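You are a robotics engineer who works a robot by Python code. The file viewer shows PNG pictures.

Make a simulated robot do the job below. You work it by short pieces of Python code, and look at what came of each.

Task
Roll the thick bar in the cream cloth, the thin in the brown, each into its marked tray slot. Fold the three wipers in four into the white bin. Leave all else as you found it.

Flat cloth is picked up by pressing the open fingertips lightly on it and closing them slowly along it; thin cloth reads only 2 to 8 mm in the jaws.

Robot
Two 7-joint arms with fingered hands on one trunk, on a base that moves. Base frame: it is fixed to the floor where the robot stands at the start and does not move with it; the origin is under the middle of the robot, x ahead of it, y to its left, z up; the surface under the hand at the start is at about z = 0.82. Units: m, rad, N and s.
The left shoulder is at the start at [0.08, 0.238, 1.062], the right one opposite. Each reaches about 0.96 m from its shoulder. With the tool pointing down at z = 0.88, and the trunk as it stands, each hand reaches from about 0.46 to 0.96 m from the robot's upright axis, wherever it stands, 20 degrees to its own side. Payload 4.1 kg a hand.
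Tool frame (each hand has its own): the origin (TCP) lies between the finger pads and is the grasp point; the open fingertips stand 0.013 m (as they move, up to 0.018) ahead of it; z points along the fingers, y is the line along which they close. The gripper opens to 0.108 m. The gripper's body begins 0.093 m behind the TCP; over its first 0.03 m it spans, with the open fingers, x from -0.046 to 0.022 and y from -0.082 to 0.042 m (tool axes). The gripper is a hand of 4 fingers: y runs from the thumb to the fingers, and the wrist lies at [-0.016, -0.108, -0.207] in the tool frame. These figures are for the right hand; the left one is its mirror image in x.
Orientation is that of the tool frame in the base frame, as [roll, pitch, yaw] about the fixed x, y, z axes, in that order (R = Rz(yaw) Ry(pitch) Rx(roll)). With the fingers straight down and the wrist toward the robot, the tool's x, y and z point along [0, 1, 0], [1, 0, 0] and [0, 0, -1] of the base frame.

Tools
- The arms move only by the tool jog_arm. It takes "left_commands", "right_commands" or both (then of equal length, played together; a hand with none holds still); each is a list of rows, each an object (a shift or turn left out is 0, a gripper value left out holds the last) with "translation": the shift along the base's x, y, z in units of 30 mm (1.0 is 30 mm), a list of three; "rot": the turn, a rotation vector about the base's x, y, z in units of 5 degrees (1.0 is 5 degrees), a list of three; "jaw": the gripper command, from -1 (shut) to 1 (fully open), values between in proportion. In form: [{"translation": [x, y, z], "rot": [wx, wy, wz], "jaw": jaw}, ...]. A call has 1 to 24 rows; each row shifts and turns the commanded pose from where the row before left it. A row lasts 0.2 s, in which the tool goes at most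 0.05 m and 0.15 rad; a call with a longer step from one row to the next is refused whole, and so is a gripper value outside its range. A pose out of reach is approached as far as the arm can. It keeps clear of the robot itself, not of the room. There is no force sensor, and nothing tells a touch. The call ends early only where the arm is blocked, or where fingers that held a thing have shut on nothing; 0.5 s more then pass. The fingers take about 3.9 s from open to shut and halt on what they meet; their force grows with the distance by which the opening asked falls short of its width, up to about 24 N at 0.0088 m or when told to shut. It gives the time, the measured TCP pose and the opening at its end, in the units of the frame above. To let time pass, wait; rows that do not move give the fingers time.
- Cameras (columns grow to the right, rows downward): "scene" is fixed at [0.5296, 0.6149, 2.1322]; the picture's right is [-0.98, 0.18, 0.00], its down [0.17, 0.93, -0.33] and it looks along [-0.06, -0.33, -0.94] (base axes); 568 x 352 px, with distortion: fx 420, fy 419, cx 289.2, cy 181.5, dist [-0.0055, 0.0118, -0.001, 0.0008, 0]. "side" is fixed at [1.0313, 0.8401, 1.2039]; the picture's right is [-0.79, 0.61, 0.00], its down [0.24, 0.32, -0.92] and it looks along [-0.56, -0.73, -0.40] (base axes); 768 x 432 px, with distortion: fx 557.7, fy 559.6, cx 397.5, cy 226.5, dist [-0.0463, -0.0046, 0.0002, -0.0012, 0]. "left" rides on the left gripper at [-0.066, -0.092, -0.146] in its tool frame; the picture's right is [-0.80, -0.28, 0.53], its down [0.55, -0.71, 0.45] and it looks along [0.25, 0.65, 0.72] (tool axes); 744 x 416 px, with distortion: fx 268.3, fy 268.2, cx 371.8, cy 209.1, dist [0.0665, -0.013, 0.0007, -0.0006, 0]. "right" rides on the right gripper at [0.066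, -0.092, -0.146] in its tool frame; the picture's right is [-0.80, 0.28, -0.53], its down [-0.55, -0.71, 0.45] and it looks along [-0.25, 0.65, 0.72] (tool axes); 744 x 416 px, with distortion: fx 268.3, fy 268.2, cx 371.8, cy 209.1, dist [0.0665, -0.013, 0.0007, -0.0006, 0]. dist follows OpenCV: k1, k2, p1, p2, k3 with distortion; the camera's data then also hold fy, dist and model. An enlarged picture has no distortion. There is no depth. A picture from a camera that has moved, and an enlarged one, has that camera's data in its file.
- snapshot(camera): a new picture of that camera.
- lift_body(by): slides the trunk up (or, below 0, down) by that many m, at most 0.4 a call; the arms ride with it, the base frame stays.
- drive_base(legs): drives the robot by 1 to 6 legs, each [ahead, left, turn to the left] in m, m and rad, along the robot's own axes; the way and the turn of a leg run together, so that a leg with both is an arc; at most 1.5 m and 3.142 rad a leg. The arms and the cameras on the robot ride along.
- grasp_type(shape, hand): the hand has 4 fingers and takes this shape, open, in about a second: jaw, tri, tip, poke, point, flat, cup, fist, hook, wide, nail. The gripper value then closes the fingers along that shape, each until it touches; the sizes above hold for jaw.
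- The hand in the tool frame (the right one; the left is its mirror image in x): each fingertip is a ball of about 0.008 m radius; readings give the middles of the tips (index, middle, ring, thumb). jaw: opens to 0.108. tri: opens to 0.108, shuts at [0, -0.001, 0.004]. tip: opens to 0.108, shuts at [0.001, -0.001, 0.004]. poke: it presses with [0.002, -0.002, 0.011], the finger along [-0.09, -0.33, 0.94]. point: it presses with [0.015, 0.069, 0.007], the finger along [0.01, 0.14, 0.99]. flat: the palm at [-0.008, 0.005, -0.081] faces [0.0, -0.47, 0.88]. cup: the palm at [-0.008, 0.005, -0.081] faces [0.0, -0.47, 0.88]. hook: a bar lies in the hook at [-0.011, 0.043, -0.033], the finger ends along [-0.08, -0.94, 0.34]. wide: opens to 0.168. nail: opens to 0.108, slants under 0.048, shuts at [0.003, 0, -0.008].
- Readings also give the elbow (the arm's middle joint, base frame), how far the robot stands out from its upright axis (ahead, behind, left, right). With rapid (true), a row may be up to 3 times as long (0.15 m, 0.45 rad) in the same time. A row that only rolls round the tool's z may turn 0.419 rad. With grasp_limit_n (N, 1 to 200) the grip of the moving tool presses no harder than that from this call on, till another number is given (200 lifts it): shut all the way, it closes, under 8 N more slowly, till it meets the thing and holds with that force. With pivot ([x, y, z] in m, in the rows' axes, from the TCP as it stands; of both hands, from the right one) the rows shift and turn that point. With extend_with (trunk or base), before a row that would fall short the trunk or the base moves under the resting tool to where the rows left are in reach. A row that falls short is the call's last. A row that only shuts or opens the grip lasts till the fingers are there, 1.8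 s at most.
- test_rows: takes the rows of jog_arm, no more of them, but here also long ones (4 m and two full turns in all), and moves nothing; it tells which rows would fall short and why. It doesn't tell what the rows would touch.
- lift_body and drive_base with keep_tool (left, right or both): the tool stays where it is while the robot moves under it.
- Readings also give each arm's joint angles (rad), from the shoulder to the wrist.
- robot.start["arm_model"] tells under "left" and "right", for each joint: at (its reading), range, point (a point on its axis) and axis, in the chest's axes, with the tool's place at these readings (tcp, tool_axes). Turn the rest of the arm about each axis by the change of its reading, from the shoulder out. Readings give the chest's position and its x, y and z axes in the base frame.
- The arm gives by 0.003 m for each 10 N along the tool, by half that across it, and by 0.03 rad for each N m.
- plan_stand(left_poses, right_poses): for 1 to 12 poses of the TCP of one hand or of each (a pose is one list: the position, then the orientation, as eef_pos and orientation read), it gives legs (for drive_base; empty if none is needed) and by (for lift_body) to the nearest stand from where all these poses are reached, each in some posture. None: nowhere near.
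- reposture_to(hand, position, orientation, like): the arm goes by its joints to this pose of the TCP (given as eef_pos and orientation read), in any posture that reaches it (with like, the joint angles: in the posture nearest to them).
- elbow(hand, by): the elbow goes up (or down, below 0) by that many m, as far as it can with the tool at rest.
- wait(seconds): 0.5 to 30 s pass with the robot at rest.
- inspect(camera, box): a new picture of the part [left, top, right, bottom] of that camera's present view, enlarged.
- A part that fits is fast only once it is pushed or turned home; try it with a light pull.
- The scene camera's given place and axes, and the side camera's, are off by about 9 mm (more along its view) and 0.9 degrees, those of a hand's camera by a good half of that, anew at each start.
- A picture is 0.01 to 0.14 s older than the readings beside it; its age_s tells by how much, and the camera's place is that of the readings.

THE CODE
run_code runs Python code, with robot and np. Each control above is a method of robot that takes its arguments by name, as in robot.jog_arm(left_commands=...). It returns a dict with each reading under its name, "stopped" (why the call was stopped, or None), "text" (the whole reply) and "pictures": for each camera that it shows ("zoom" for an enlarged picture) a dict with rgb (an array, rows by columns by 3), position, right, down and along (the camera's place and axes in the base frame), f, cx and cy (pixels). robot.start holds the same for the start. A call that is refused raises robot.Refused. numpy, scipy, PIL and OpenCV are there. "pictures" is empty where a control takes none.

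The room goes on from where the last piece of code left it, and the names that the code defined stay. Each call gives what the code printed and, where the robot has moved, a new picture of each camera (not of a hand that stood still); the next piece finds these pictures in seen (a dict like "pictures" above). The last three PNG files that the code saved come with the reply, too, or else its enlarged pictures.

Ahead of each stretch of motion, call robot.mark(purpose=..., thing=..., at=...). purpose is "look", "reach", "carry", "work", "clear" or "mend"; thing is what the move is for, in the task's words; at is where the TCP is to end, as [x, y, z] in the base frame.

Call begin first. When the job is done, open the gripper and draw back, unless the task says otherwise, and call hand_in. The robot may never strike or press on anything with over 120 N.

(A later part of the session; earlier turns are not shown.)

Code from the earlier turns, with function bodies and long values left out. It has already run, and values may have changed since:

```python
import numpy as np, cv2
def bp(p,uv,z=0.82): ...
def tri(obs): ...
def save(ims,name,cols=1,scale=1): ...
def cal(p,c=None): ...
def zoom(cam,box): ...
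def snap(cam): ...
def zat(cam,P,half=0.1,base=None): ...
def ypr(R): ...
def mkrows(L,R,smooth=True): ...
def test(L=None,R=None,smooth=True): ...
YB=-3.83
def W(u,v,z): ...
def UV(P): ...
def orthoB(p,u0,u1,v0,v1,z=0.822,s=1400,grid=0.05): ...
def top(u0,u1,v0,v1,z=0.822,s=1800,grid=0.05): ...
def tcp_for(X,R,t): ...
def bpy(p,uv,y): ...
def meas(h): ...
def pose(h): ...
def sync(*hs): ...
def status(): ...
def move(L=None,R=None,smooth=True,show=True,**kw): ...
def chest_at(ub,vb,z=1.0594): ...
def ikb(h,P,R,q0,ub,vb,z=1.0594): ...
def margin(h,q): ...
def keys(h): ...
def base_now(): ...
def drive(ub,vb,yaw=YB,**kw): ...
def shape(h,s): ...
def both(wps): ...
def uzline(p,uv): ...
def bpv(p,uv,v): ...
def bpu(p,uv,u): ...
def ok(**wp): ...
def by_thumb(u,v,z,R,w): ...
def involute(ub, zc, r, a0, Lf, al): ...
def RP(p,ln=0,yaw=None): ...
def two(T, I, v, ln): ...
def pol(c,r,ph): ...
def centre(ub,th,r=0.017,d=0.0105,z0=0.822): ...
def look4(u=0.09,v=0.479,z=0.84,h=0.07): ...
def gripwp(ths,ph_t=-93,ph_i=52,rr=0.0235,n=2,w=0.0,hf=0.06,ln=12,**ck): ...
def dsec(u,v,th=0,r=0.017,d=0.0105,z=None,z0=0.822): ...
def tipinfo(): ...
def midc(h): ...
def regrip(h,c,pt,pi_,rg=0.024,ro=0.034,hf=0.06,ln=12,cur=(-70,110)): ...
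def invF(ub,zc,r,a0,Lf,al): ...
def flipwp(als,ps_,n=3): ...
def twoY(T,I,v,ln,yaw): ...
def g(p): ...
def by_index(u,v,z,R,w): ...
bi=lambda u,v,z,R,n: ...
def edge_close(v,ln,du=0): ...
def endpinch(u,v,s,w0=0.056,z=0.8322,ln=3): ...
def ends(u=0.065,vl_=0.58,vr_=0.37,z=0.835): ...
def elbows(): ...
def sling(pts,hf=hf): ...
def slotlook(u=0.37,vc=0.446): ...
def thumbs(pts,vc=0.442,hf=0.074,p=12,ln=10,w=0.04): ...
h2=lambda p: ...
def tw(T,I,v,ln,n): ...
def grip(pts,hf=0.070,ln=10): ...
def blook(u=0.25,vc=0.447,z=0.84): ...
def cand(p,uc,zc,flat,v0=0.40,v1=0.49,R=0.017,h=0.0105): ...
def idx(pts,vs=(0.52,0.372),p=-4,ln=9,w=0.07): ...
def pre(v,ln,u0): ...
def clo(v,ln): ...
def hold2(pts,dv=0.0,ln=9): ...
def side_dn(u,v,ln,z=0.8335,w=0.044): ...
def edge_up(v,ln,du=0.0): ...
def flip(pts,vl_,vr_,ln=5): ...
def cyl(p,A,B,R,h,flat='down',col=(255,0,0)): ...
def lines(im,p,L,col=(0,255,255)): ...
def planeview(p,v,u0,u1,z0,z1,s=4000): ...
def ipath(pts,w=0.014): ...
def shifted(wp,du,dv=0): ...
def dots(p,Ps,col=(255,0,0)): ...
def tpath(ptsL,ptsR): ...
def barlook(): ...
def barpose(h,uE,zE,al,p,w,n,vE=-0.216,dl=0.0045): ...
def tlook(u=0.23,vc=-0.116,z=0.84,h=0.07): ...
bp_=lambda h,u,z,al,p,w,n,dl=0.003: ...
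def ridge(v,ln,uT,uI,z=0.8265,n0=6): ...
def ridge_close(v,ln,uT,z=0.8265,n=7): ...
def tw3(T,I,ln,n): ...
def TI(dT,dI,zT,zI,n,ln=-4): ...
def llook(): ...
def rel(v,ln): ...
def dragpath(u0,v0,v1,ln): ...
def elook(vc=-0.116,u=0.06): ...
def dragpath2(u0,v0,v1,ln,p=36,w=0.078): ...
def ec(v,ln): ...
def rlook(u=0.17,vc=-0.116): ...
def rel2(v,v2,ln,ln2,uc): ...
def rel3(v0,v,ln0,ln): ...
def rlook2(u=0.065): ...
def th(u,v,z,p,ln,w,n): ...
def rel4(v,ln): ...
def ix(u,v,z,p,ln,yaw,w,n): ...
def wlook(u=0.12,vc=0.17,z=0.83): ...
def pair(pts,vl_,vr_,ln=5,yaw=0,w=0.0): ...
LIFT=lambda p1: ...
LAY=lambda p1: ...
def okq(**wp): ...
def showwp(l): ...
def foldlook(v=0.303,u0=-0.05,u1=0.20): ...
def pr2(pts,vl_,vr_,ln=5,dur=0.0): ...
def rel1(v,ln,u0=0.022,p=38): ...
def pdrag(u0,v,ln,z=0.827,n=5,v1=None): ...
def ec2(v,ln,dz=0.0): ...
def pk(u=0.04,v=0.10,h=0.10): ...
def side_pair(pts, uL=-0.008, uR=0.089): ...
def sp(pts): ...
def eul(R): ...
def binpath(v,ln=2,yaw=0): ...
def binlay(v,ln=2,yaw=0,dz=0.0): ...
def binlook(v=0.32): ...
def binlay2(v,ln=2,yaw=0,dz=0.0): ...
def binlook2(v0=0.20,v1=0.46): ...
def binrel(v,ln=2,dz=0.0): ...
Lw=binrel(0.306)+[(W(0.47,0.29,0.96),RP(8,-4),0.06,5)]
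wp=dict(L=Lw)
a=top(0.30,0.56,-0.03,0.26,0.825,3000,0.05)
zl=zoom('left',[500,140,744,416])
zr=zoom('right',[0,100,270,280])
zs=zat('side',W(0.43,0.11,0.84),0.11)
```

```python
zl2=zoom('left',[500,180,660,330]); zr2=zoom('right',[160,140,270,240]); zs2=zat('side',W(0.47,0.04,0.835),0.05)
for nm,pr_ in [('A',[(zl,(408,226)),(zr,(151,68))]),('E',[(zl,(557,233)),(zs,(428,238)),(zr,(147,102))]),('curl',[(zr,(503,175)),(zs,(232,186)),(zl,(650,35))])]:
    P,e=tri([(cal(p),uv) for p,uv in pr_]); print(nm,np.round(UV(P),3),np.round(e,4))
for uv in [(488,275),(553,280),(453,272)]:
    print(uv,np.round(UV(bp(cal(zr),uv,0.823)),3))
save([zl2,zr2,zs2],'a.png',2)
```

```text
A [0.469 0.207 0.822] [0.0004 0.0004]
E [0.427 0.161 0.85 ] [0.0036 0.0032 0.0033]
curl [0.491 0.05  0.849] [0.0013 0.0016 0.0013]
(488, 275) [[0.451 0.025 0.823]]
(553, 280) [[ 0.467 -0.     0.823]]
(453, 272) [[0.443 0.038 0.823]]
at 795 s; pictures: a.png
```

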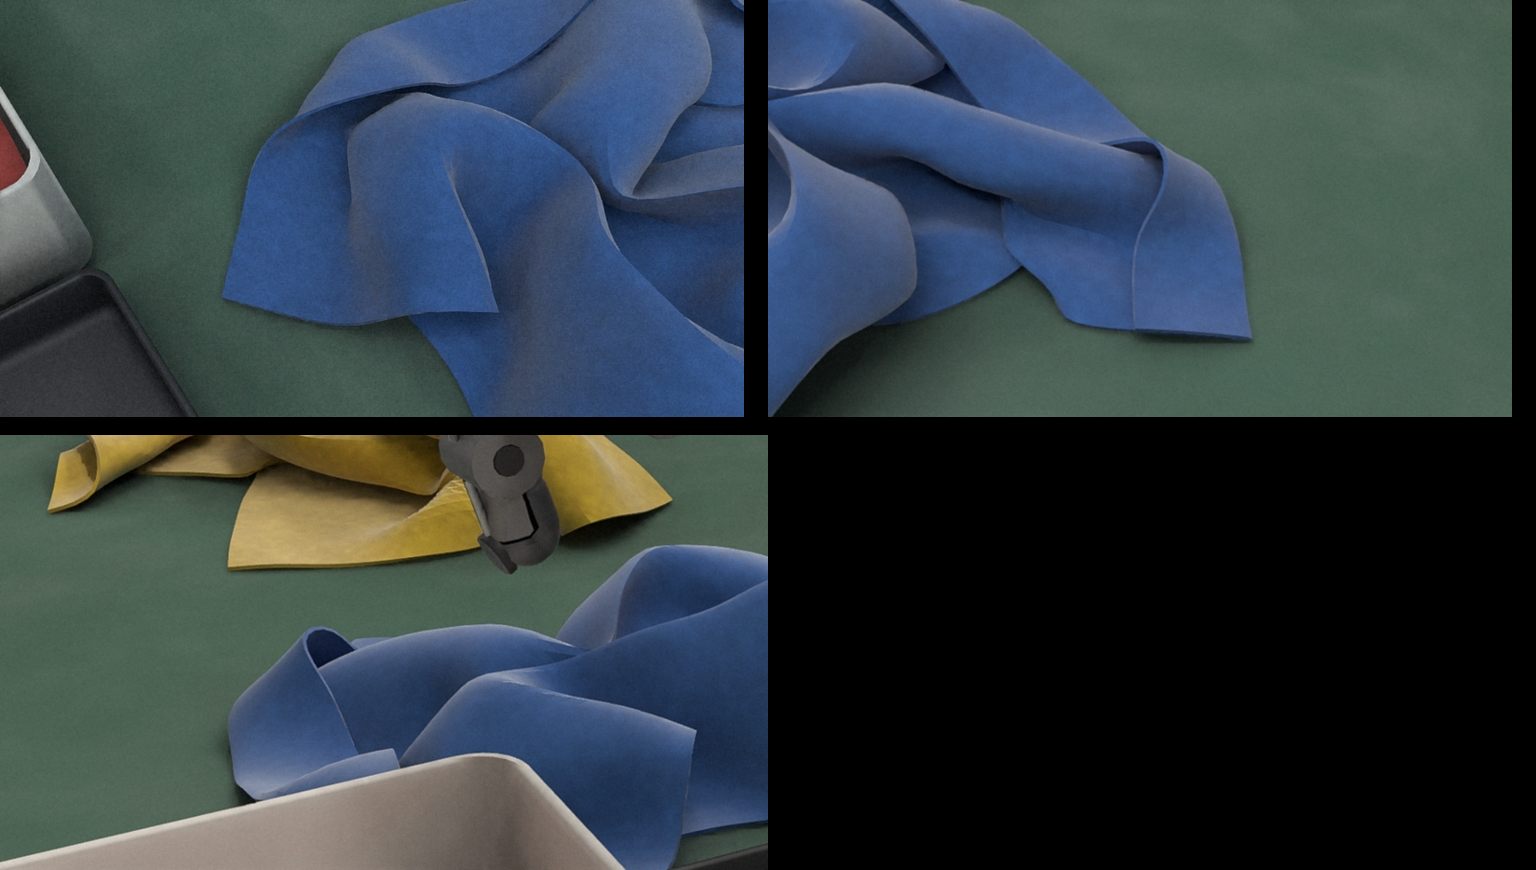

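```python
SC=cal(snap('scene')); SCp=np.array(SC['position'])
def apparent(P,z=0.825):
    P=np.array(P); t=(z-SCp[2])/(P[2]-SCp[2]); return UV(SCp+t*(P-SCp))[:2]
def dpoly(q,poly):
    poly=np.array(poly); best=9
    for a_,b_ in zip(poly[:-1],poly[1:]):
        t=np.clip(np.dot(q-a_,b_-a_)/np.dot(b_-a_,b_-a_),0,1); best=min(best,np.linalg.norm(a_+t*(b_-a_)-q))
    return best
def curtain(p,uv,poly):
    res=[]
    for z in np.arange(0.820,0.88,0.0005):
        P=np.array(bp(cal(p),uv,z)).reshape(-1)[:3]; res.append((dpoly(apparent(P),poly),z,UV(P)))
    d,z,P=min(res,key=lambda r:r[0]); return np.round(P,3),round(d,4)
polyA=[(0.469,0.207),(0.480,0.197),(0.50,0.175),(0.507,0.162),(0.508,0.148),(0.502,0.135),(0.497,0.11)]
for uv in [(224,297),(233,250),(243,205),(258,155),(290,120),(345,100),(400,88)]:
    print(uv,curtain(zl2,uv,polyA))
polyH=[(0.450,0.025),(0.462,0.033),(0.472,0.037),(0.485,0.034),(0.495,0.036),(0.499,0.045),(0.498,0.06)]
for uv in [(1133-768,328),(1135-768,265),(1143-768,220),(1163-768,180),(1160-768,148)]:
    print('hem',uv,curtain(zr2,uv,polyH))
polyF=[(0.467,0.002),(0.485,0.014),(0.503,0.026),(0.513,0.038),(0.517,0.05)]
for uv in [(1251-768,338),(1243-768,275),(1232-768,215),(1210-768,175)]:
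    print('fold',uv,curtain(zr2,uv,polyF))
```

```text
(224, 297) (array([0.47 , 0.206, 0.823]), np.float64(0.0))
(233, 250) (array([0.482, 0.194, 0.824]), np.float64(0.0))
(243, 205) (array([0.493, 0.183, 0.827]), np.float64(0.0))
(258, 155) (array([0.502, 0.17 , 0.835]), np.float64(0.0001))
(290, 120) (array([0.504, 0.156, 0.844]), np.float64(0.0001))
(345, 100) (array([0.495, 0.143, 0.853]), np.float64(0.0))
(400, 88) (array([0.494, 0.127, 0.846]), np.float64(0.0))
hem (365, 328) (array([0.45 , 0.025, 0.824]), np.float64(0.0002))
hem (367, 265) (array([0.468, 0.036, 0.828]), np.float64(0.0001))
hem (375, 220) (array([0.476, 0.041, 0.837]), np.float64(0.0002))
hem (395, 180) (array([0.488, 0.044, 0.843]), np.float64(0.0))
hem (392, 148) (array([0.49 , 0.048, 0.852]), np.float64(0.0011))
fold (483, 338) (array([ 0.47, -0.  ,  0.82]), np.float64(0.0007))
fold (475, 275) (array([0.489, 0.014, 0.82 ]), np.float64(0.0001))
fold (464, 215) (array([0.503, 0.028, 0.827]), np.float64(0.0002))
fold (442, 175) (array([0.495, 0.034, 0.847]), np.float64(0.0001))
at 795 s; pictures: none, as the robot has not moved
```

```python
def c3(u,v,z): return (u-0.003,v,z)   # camera coords -> told coords
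hovR=tw3(c3(0.457,0.050,0.872),c3(0.495,0.019,0.876),12,8)
dnR=tw3(c3(0.457,0.050,0.8335),c3(0.495,0.019,0.8365),12,4)
showwp([hovR,dnR])
print(ok(R=[hovR,dnR]))
robot.mark(purpose='reach',thing='blue wiper',at=[float(x) for x in dnR[0]])
move(R=[hovR])
tipinfo(); elbows()
zr3=zoom('right',[280,170,480,330]); zs3=zat('side',W(0.47,0.04,0.85),0.05)
a=top(0.40,0.54,-0.03,0.11,0.83,5000,0.02)
save([zr3,zs3,a],'a.png',2)
```

```text
[0.4724 0.0342 0.8769] [-42.    4.8  12. ] 0.0332 8
[0.4725 0.0341 0.8379] [-42.3   3.6  12. ] 0.0331 4
every row is in reach
right fingertips at the last pose, as now bent (base frame): [[0.776, -0.026, 0.836], [0.726, -0.008, 0.886], [0.709, -0.019, 0.89], [0.71, 0.028, 0.831]]
True
left uv [0.4712 0.2912 0.9601] ypr [-4.3  8.1 -4. ] w 0.0581 err mm [1.3 1.1 0.1] q [ 0.95  0.65 -0.59  1.74  0.57 -1.5   0.88]
right uv [0.4734 0.0347 0.8769] ypr [-42.1   5.   11.7] w 0.0339 err mm [ 1.1  0.5 -0. ] q [ 1.03  0.35 -0.86  1.49  0.26 -1.74  1.68]
t 797.3 base [-0.021, 0.1321, -0.077] chest [-0.0158, 0.1323, 1.1186]
left idx [0.5079 0.2912 0.9617] th [0.4341 0.2949 0.9514] dist 74.6 mid [0.471  0.2931 0.9566]
right idx [0.492  0.0195 0.8756] th [0.4536 0.0493 0.8713] dist 48.8 mid [0.4728 0.0344 0.8734]
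left elbow [0.105  0.5122 0.98  ]
right elbow [ 0.127  -0.1759  0.957 ]
at 797 s; pictures: scene, right, side, a.png
```

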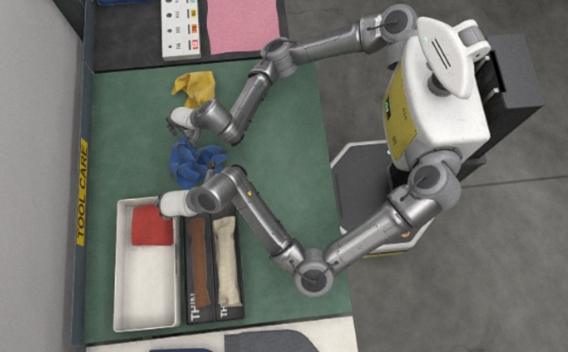

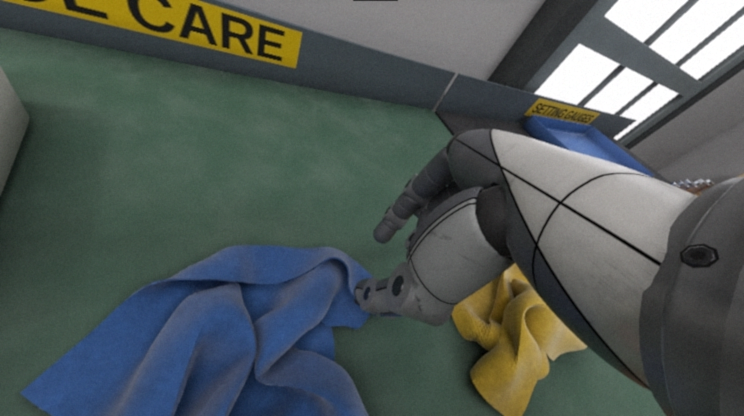

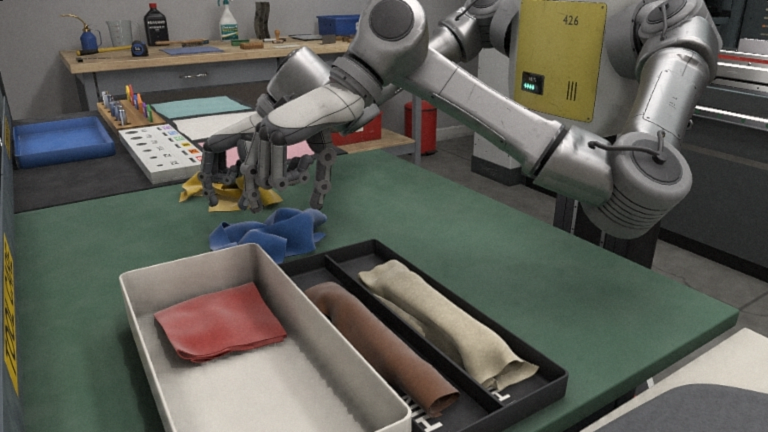

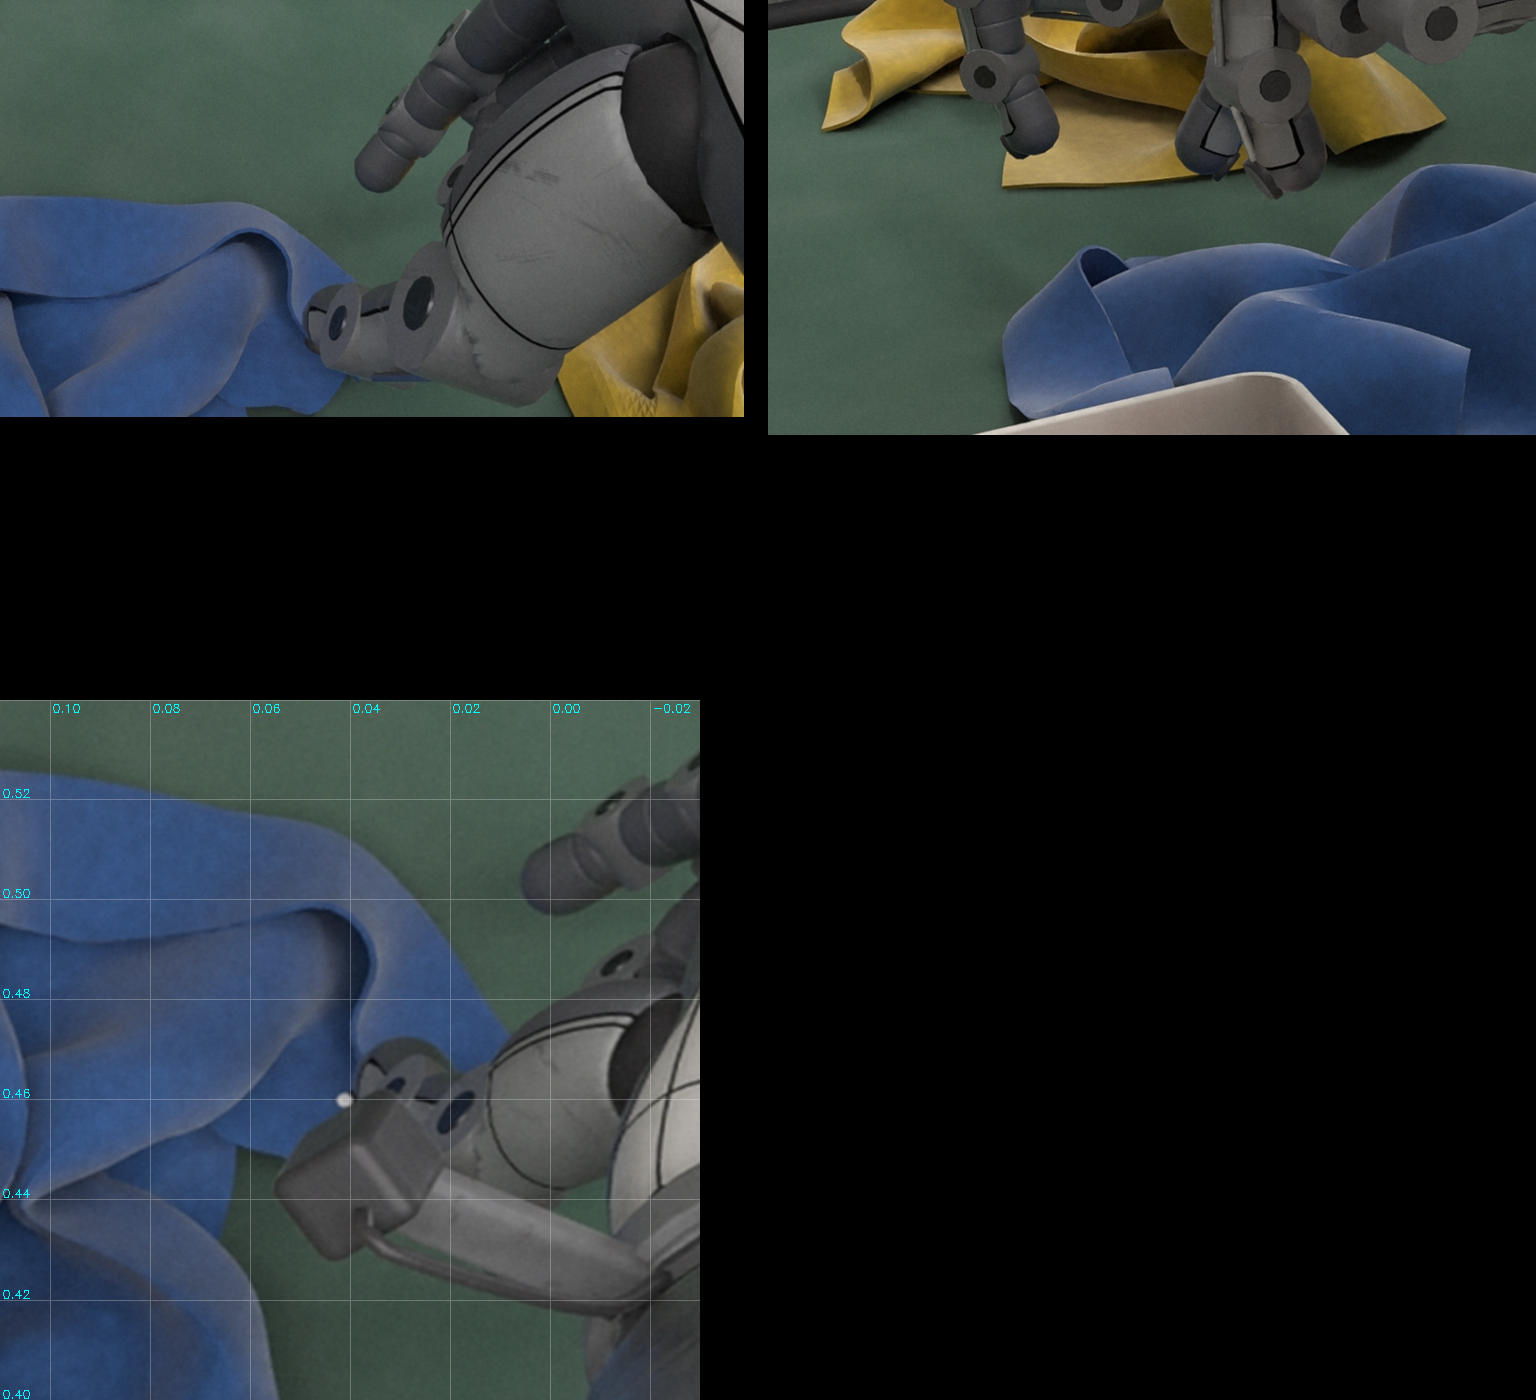

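```python
mid=tw3(c3(0.470,0.040,0.833),c3(0.493,0.021,0.8365),12,4)
end=tw3(c3(0.479,0.0325,0.833),c3(0.490,0.0235,0.8355),12,3)
end=(end[0],mid[1],0.0,3)
Rw=[dnR,mid,end,(None,None,0.0,3)]
showwp(Rw)
if okq(R=Rw): move(R=Rw)
tipinfo()
zr3=zoom('right',[280,170,480,330]); zs3=zat('side',W(0.47,0.04,0.85),0.05)
a=top(0.40,0.54,-0.03,0.11,0.83,4000,0.02)
save([zr3,zs3],'a.png',2); save([a],'b.png')
```

```text
[0.4725 0.0341 0.8379] [-42.3   3.6  12. ] 0.0331 4
[0.4778 0.0302 0.8377] [-42.    6.8  11.9] 0.014 4
[0.4807 0.0278 0.8371] [-42.    6.8  11.9] 0.0 3
None None 0.0 3
STOPPED stopped in row 14 (right hand): the held thing left the tool; the commanded pose is now the measured one
['stopped in row 14 (right hand): the held thing left the tool; the commanded pose is now the measured one']
left uv [0.4712 0.2912 0.96  ] ypr [-4.3  8.1 -4. ] w 0.0581 err mm [1.3 1.1 0. ] q [ 0.95  0.65 -0.59  1.74  0.57 -1.5   0.88]
right uv [0.4817 0.0281 0.8367] ypr [-41.8   6.6  12. ] w 0.0 err mm [0. 0. 0.] q [ 0.98  0.34 -0.9   1.44  0.2  -1.64  1.69]
t 800.8 base [-0.021, 0.1321, -0.077] chest [-0.0158, 0.1323, 1.1186]
left idx [0.5079 0.2912 0.9616] th [0.4341 0.2949 0.9513] dist 74.6 mid [0.471  0.2931 0.9564]
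right idx [0.489  0.0265 0.8323] th [0.477  0.0336 0.8324] dist 13.9 mid [0.483  0.03   0.8324]
at 803 s; pictures: scene, right, side, a.png, b.png
```

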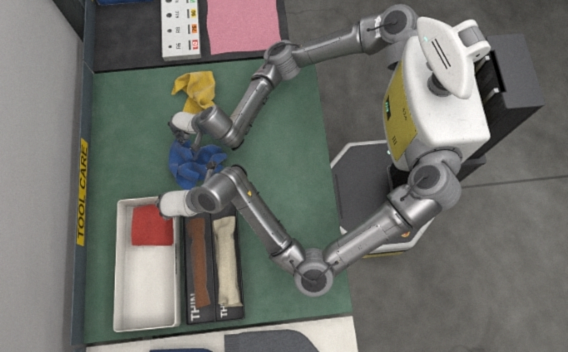

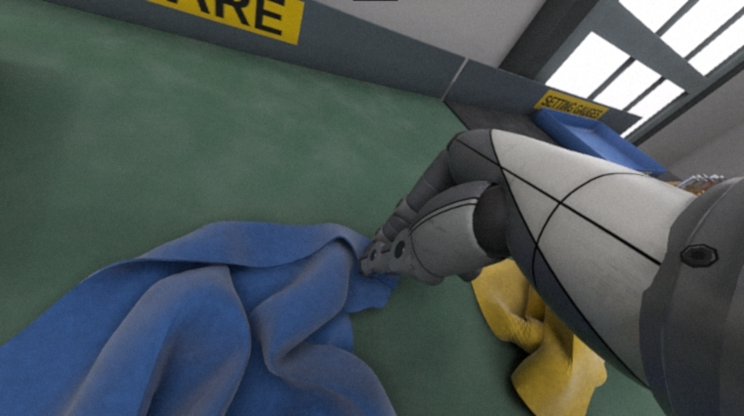

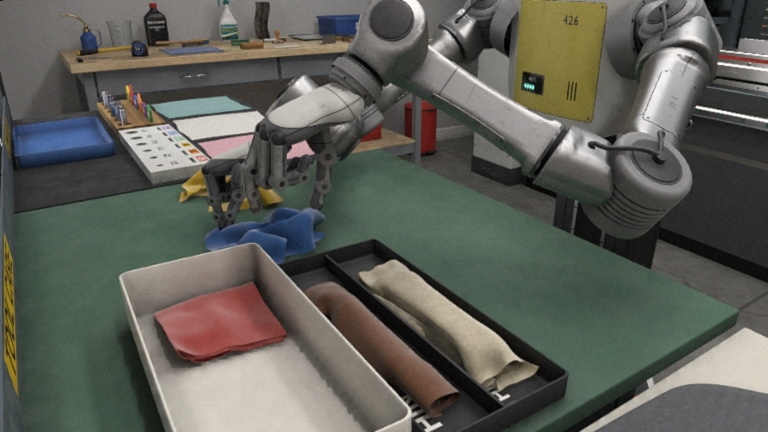

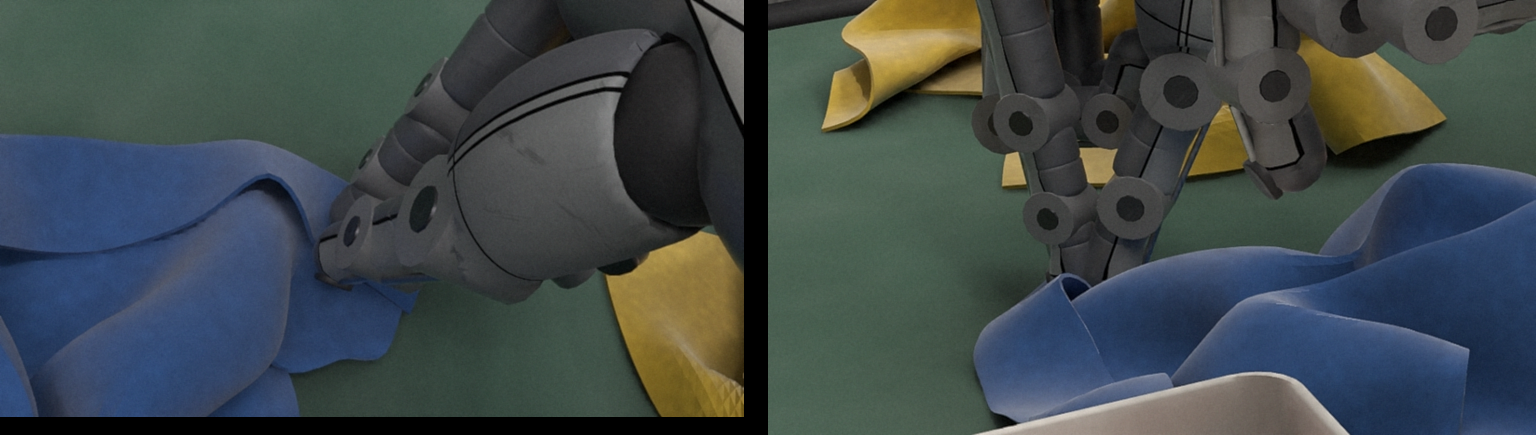

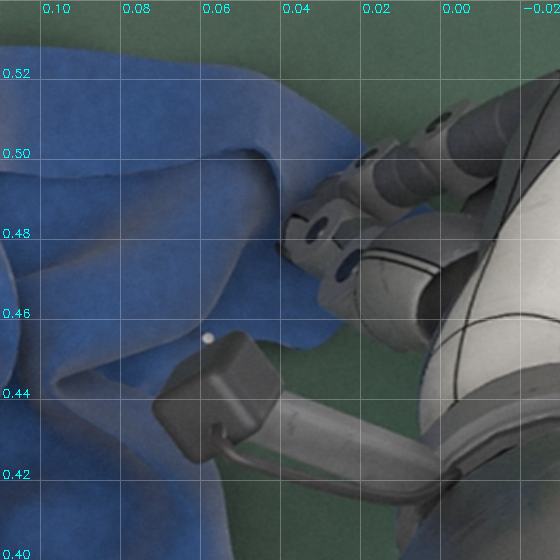

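```python
sync('right')
Rw=[tw3(c3(0.478,0.034,0.848),c3(0.497,0.020,0.850),12,3),tw3(c3(0.470,0.034,0.858),c3(0.512,0.012,0.857),12,4)]
showwp(Rw)
robot.mark(purpose='mend',thing='blue wiper',at=[float(x) for x in W(0.49,0.025,0.836)])
if okq(R=Rw): move(R=Rw)
tipinfo()
zr3=zoom('right',[280,170,480,330]); zs3=zat('side',W(0.47,0.04,0.85),0.05)
a=top(0.40,0.56,-0.03,0.24,0.825,4000,0.02)
save([zr3,zs3],'a.png',2); save([a],'b.png')
```

```text
[0.4839 0.0266 0.8519] [-39.2   5.   12. ] 0.0077 3
[0.4878 0.0224 0.8604] [-31.7  -1.2  12. ] 0.0314 4
left uv [0.4711 0.2909 0.9601] ypr [-4.3  8.1 -4. ] w 0.0581 err mm [1.2 0.8 0.1] q [ 0.95  0.65 -0.59  1.74  0.57 -1.5   0.88]
right uv [0.4877 0.0218 0.8611] ypr [-31.7  -1.2  12.3] w 0.0213 err mm [-0.1 -0.6  0.7] q [ 1.01  0.41 -0.79  1.46  0.42 -1.56  1.46]
t 806.2 base [-0.021, 0.1321, -0.077] chest [-0.0158, 0.132, 1.1186]
left idx [0.5079 0.2909 0.9617] th [0.4341 0.2946 0.9514] dist 74.6 mid [0.471  0.2927 0.9566]
right idx [0.5066 0.0128 0.8553] th [0.4683 0.0319 0.8578] dist 42.9 mid [0.4875 0.0223 0.8566]
at 806 s; pictures: scene, right, side, a.png, b.png
```

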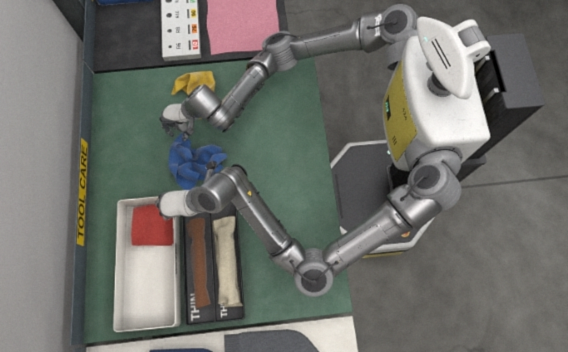

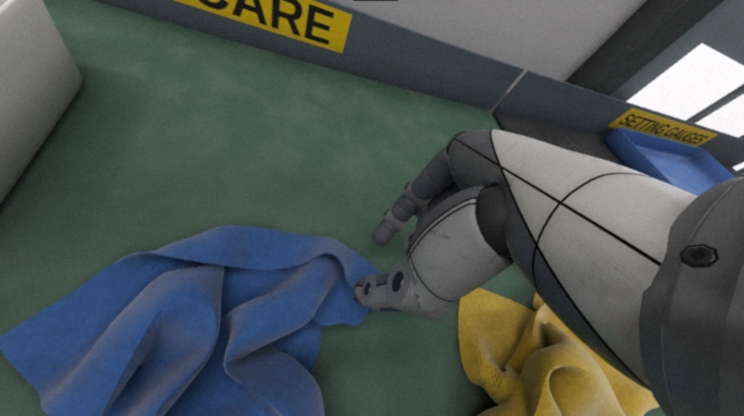

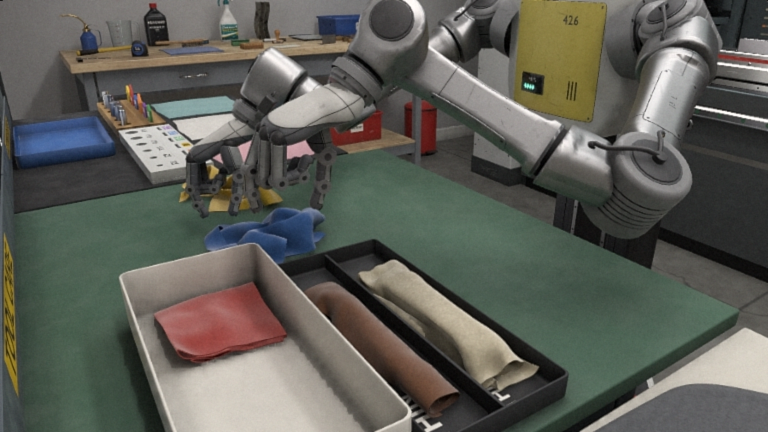

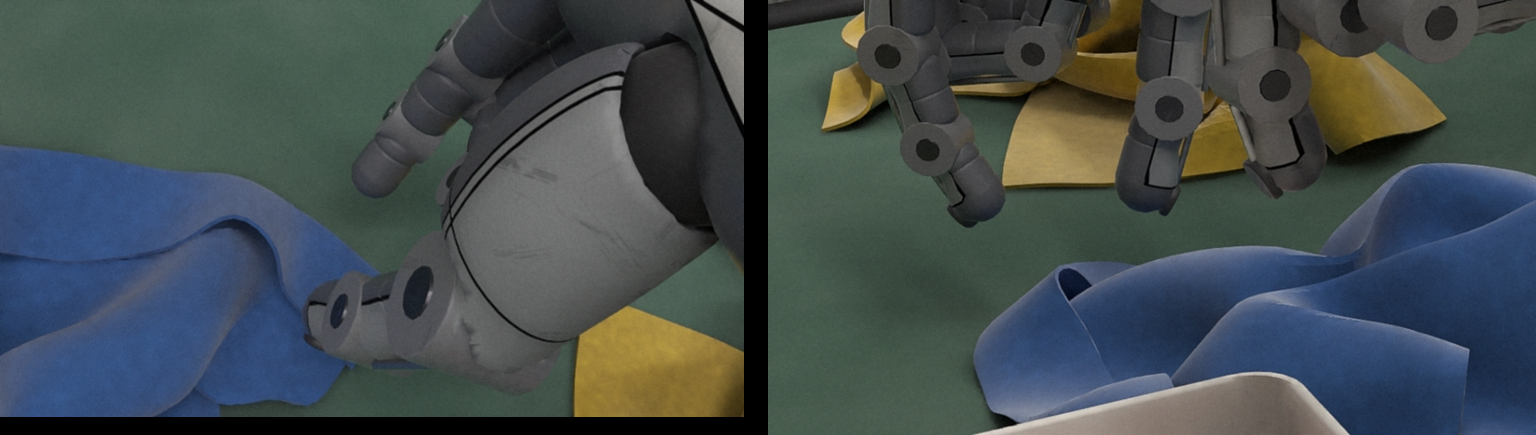

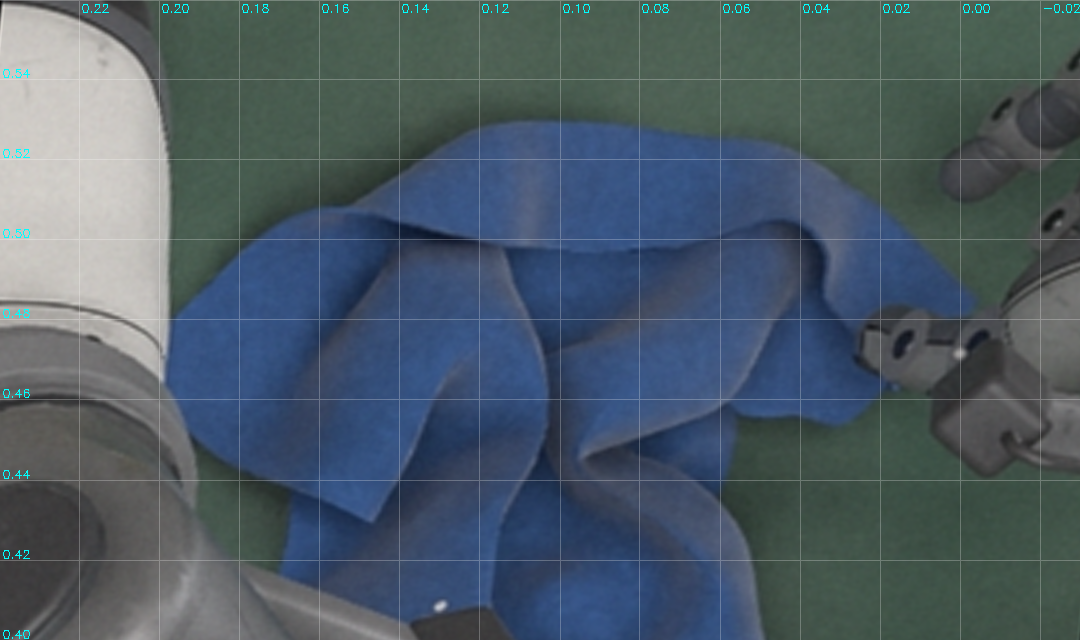

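```python
w1=tw3(c3(0.477,0.0255,0.8335),c3(0.511,0.003,0.8296),10,4)
w2=tw3(c3(0.477,0.0255,0.8335),c3(0.499,0.011,0.8296),10,4)
w3=tw3(c3(0.4775,0.025,0.8335),c3(0.4905,0.0165,0.8305),10,3)
Rw=[w1,w2,(w3[0],w2[1],0.0,3),(None,None,0.0,3)]
showwp(Rw)
robot.mark(purpose='reach',thing='blue wiper',at=[float(x) for x in w3[0]])
if okq(R=Rw): move(R=Rw)
tipinfo()
zr3=zoom('right',[280,170,480,330]); zs3=zat('side',W(0.47,0.04,0.85),0.05)
save([zr3,zs3],'a.png',2)
```

```text
[0.4909 0.0137 0.8345] [-38.3  -5.5  10. ] 0.025 4
[0.4851 0.0176 0.8345] [-38.7  -8.5   9.9] 0.0106 4
[0.4812 0.02   0.8349] [-38.7  -8.5   9.9] 0.0 3
None None 0.0 3
left uv [0.4712 0.2911 0.96  ] ypr [-4.3  8.1 -4. ] w 0.0581 err mm [1.3 1.  0. ] q [ 0.95  0.65 -0.59  1.74  0.57 -1.5   0.88]
right uv [0.4817 0.0197 0.8356] ypr [-38.7  -8.6  10. ] w 0.0 err mm [ 0.5 -0.3  0.7] q [ 1.02  0.36 -0.76  1.36  0.48 -1.62  1.49]
t 810.0 base [-0.021, 0.1321, -0.077] chest [-0.0158, 0.1322, 1.1186]
left idx [0.5079 0.2911 0.9616] th [0.4342 0.2948 0.9513] dist 74.5 mid [0.471  0.293  0.9564]
right idx [0.4877 0.0212 0.8299] th [0.4791 0.0244 0.8341] dist 10.1 mid [0.4834 0.0228 0.832 ]
at 810 s; pictures: scene, right, side, a.png
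```

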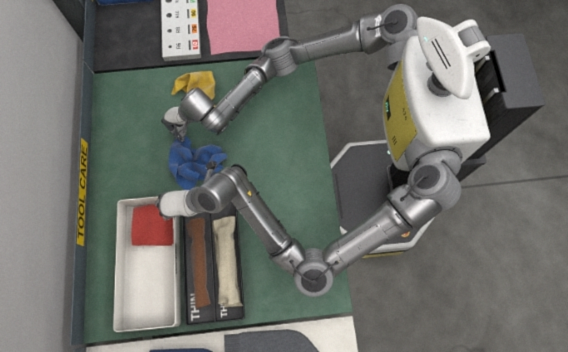

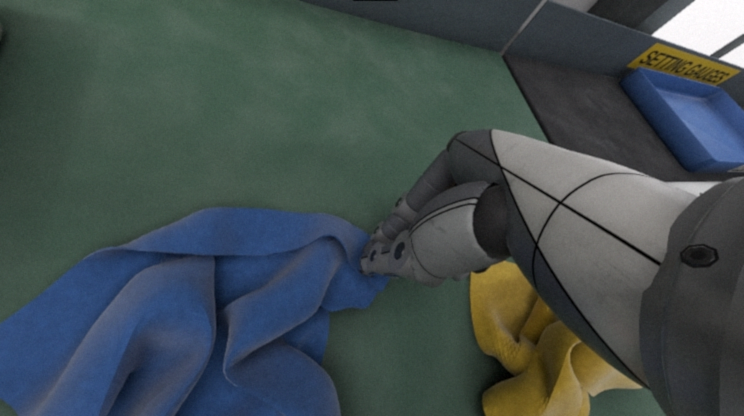

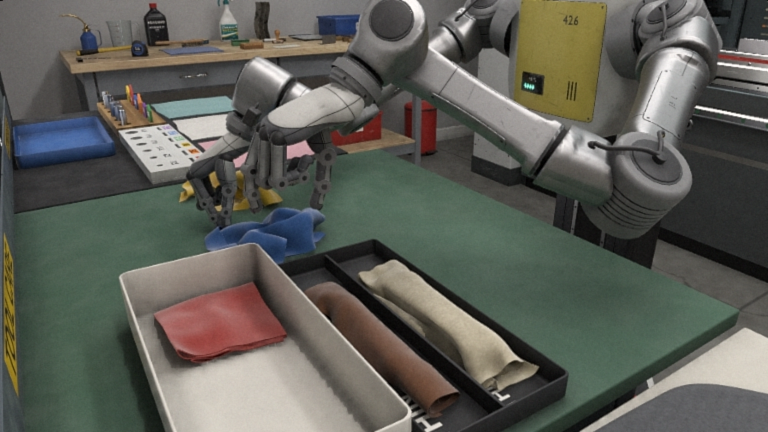

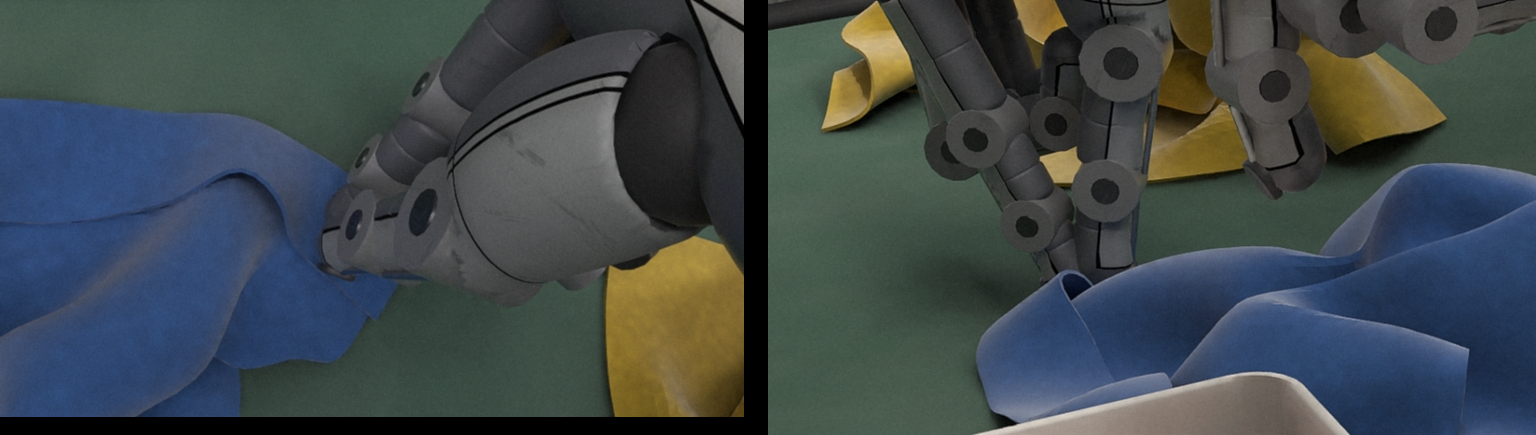

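```python
Rh=[tw3(c3(0.482,0.026,0.853),c3(0.502,0.016,0.851),13,3),tw3(c3(0.487,0.050,0.880),c3(0.541,0.050,0.871),25,7)]
Lh=[tw3(c3(0.455,0.215,0.945),c3(0.520,0.215,0.949),-1,5),tw3(c3(0.476,0.168,0.880),c3(0.528,0.168,0.879),1,5)]
Rd=[tw3(c3(0.487,0.050,0.840),c3(0.540,0.050,0.8302),25,4)]
Ld=[tw3(c3(0.477,0.168,0.8315),c3(0.527,0.168,0.8296),1,4)]
showwp(Rh+Rd); showwp(Lh+Ld)
if ok(L=Lh+Ld,R=Rh+Rd):
    robot.mark(purpose='reach',thing='blue wiper',at=[float(x) for x in Ld[0][0]])
    move(L=Lh,R=Rh)
tipinfo(); elbows()
zr3=zoom('right',[220,150,480,350]); zl3=zoom('left',[260,150,520,350]); zs3=zat('side',W(0.50,0.15,0.87),0.09)
save([zl3,zr3,zs3],'a.png',2)
```

```text
[0.4889 0.0203 0.8549] [-31.6  -5.2  12.9] 0.0064 3
[0.5114 0.0487 0.8782] [ -8.2 -10.4  24.6] 0.0387 7
[0.511  0.0487 0.8378] [ -8.7 -11.5  24.6] 0.0379 4
[0.4843 0.2151 0.95  ] [-3.9  3.5 -1. ] 0.0491 5
[0.4991 0.1679 0.8825] [-3.8 -1.1  1. ] 0.036 5
[0.4991 0.1679 0.8335] [-3.9 -2.2  1. ] 0.034 4
every row is in reach
left fingertips at the last pose, as now bent (base frame): [[0.817, 0.132, 0.828], [0.778, 0.142, 0.885], [0.776, 0.16, 0.894], [0.742, 0.14, 0.832]]
right fingertips at the last pose, as now bent (base frame): [[0.788, 0.018, 0.834], [0.785, -0.018, 0.884], [0.781, -0.037, 0.884], [0.779, 0.018, 0.836]]
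left uv [0.4995 0.1681 0.8829] ypr [-3.7 -1.   1.2] w 0.0356 err mm [0.4 0.2 0.4] q [ 1.1   0.36 -0.78  1.35  0.52 -1.5   0.91]
right uv [0.5116 0.0482 0.8788] ypr [ -8.4 -10.5  24.8] w 0.0365 err mm [ 0.1 -0.6  0.6] q [ 1.07  0.43 -0.64  1.27  0.89 -1.27  0.93]
t 812.8 base [-0.021, 0.1321, -0.077] chest [-0.0156, 0.1314, 1.1179]
left idx [0.5244 0.1671 0.8776] th [0.4745 0.1701 0.881 ] dist 50.1 mid [0.4994 0.1686 0.8793]
right idx [0.5382 0.0495 0.871 ] th [0.4843 0.048  0.8792] dist 54.5 mid [0.5112 0.0488 0.8751]
left elbow [0.1452 0.3906 0.985 ]
right elbow [ 0.1349 -0.2034  0.985 ]
at 813 s; pictures: scene, right, left, side, a.png
```

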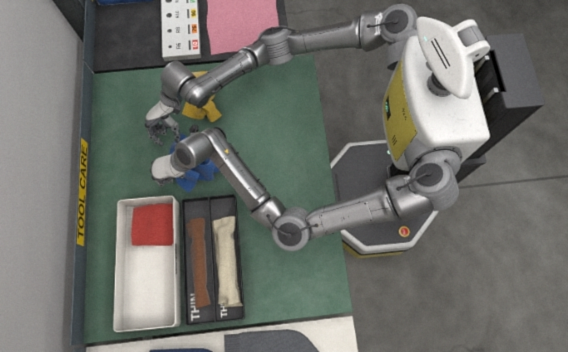

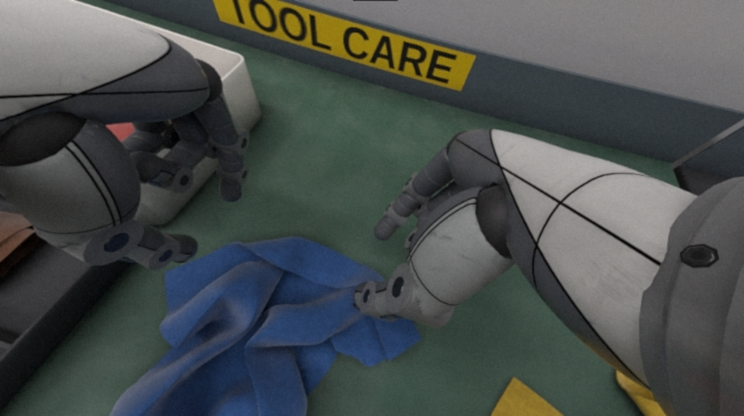

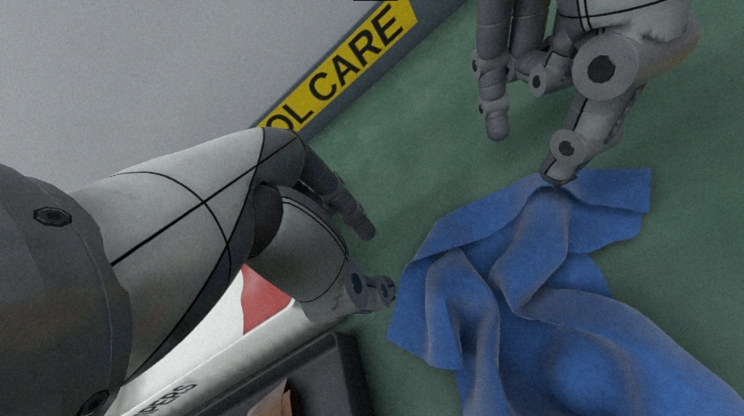

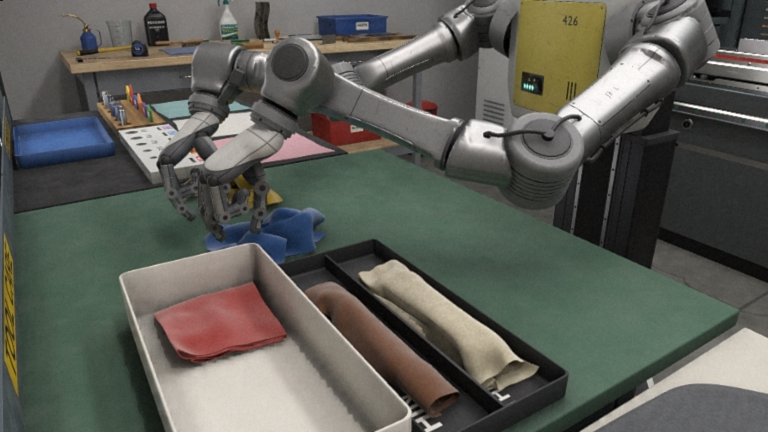

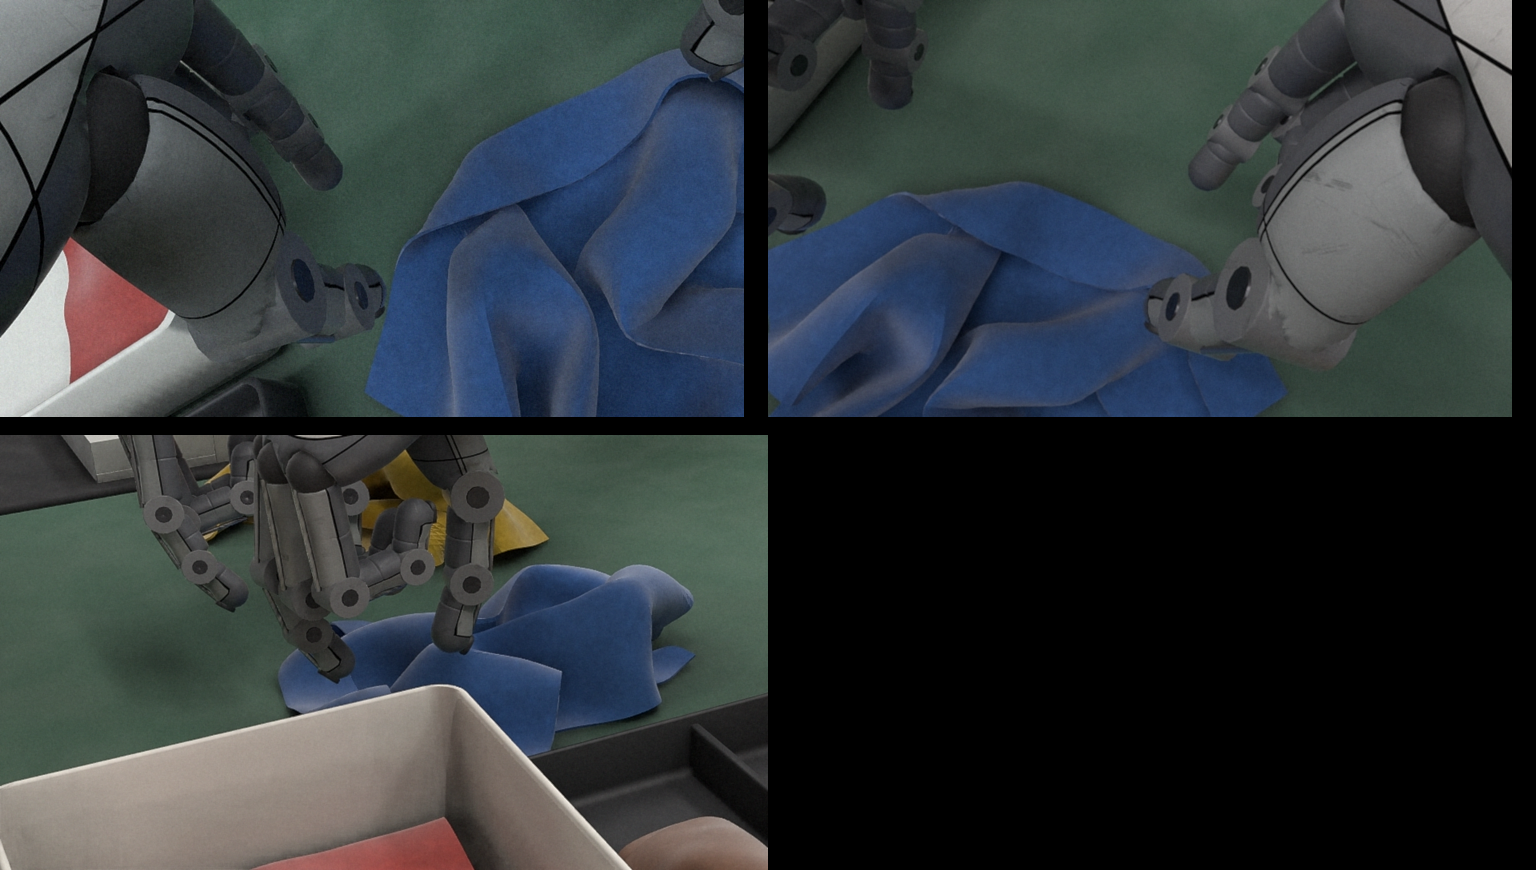

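```python
va=0.166
l1=tw3(c3(0.479,va,0.8318),c3(0.527,va,0.8296),1,4); l2=tw3(c3(0.481,va,0.8318),c3(0.508,va,0.8296),1,4); l3=tw3(c3(0.482,va,0.8325),c3(0.497,va,0.8315),1,3)
r1=tw3(c3(0.488,0.050,0.839),c3(0.540,0.050,0.8302),25,4); r2=tw3(c3(0.491,0.050,0.837),c3(0.520,0.050,0.8305),25,4); r3=tw3(c3(0.493,0.050,0.836),c3(0.509,0.050,0.8325),25,3)
Lw=[l1,l2,(l3[0],l2[1],0.0,3),(None,None,0.0,3)]; Rw=[r1,r2,(r3[0],r2[1],0.0,3),(None,None,0.0,3)]
if okq(L=Lw,R=Rw): move(L=Lw,R=Rw)
tipinfo()
zr3=zoom('right',[220,150,480,350]); zl3=zoom('left',[260,150,520,350]); zs3=zat('side',W(0.50,0.15,0.87),0.09)
save([zl3,zr3,zs3],'a.png',2)
```

```text
left uv [0.4876 0.1663 0.8354] ypr [-3.7 -4.6  1.2] w 0.0051 err mm [0.9 0.3 0.4] q [ 1.06  0.34 -0.8   1.32  0.53 -1.47  0.92]
right uv [0.4987 0.0476 0.8367] ypr [ -9.7 -14.1  24.5] w 0.0059 err mm [ 0.1 -1.1 -0.2] q [ 1.03  0.41 -0.65  1.25  0.9  -1.26  0.92]
t 816.5 base [-0.021, 0.1321, -0.077] chest [-0.0159, 0.1312, 1.1185]
left idx [0.4919 0.1645 0.8331] th [0.4788 0.1656 0.832 ] dist 13.2 mid [0.4854 0.165  0.8325]
right idx [0.5036 0.0507 0.8335] th [0.4928 0.05   0.8378] dist 11.6 mid [0.4982 0.0504 0.8356]
at 818 s; pictures: scene, right, left, side, a.png
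```

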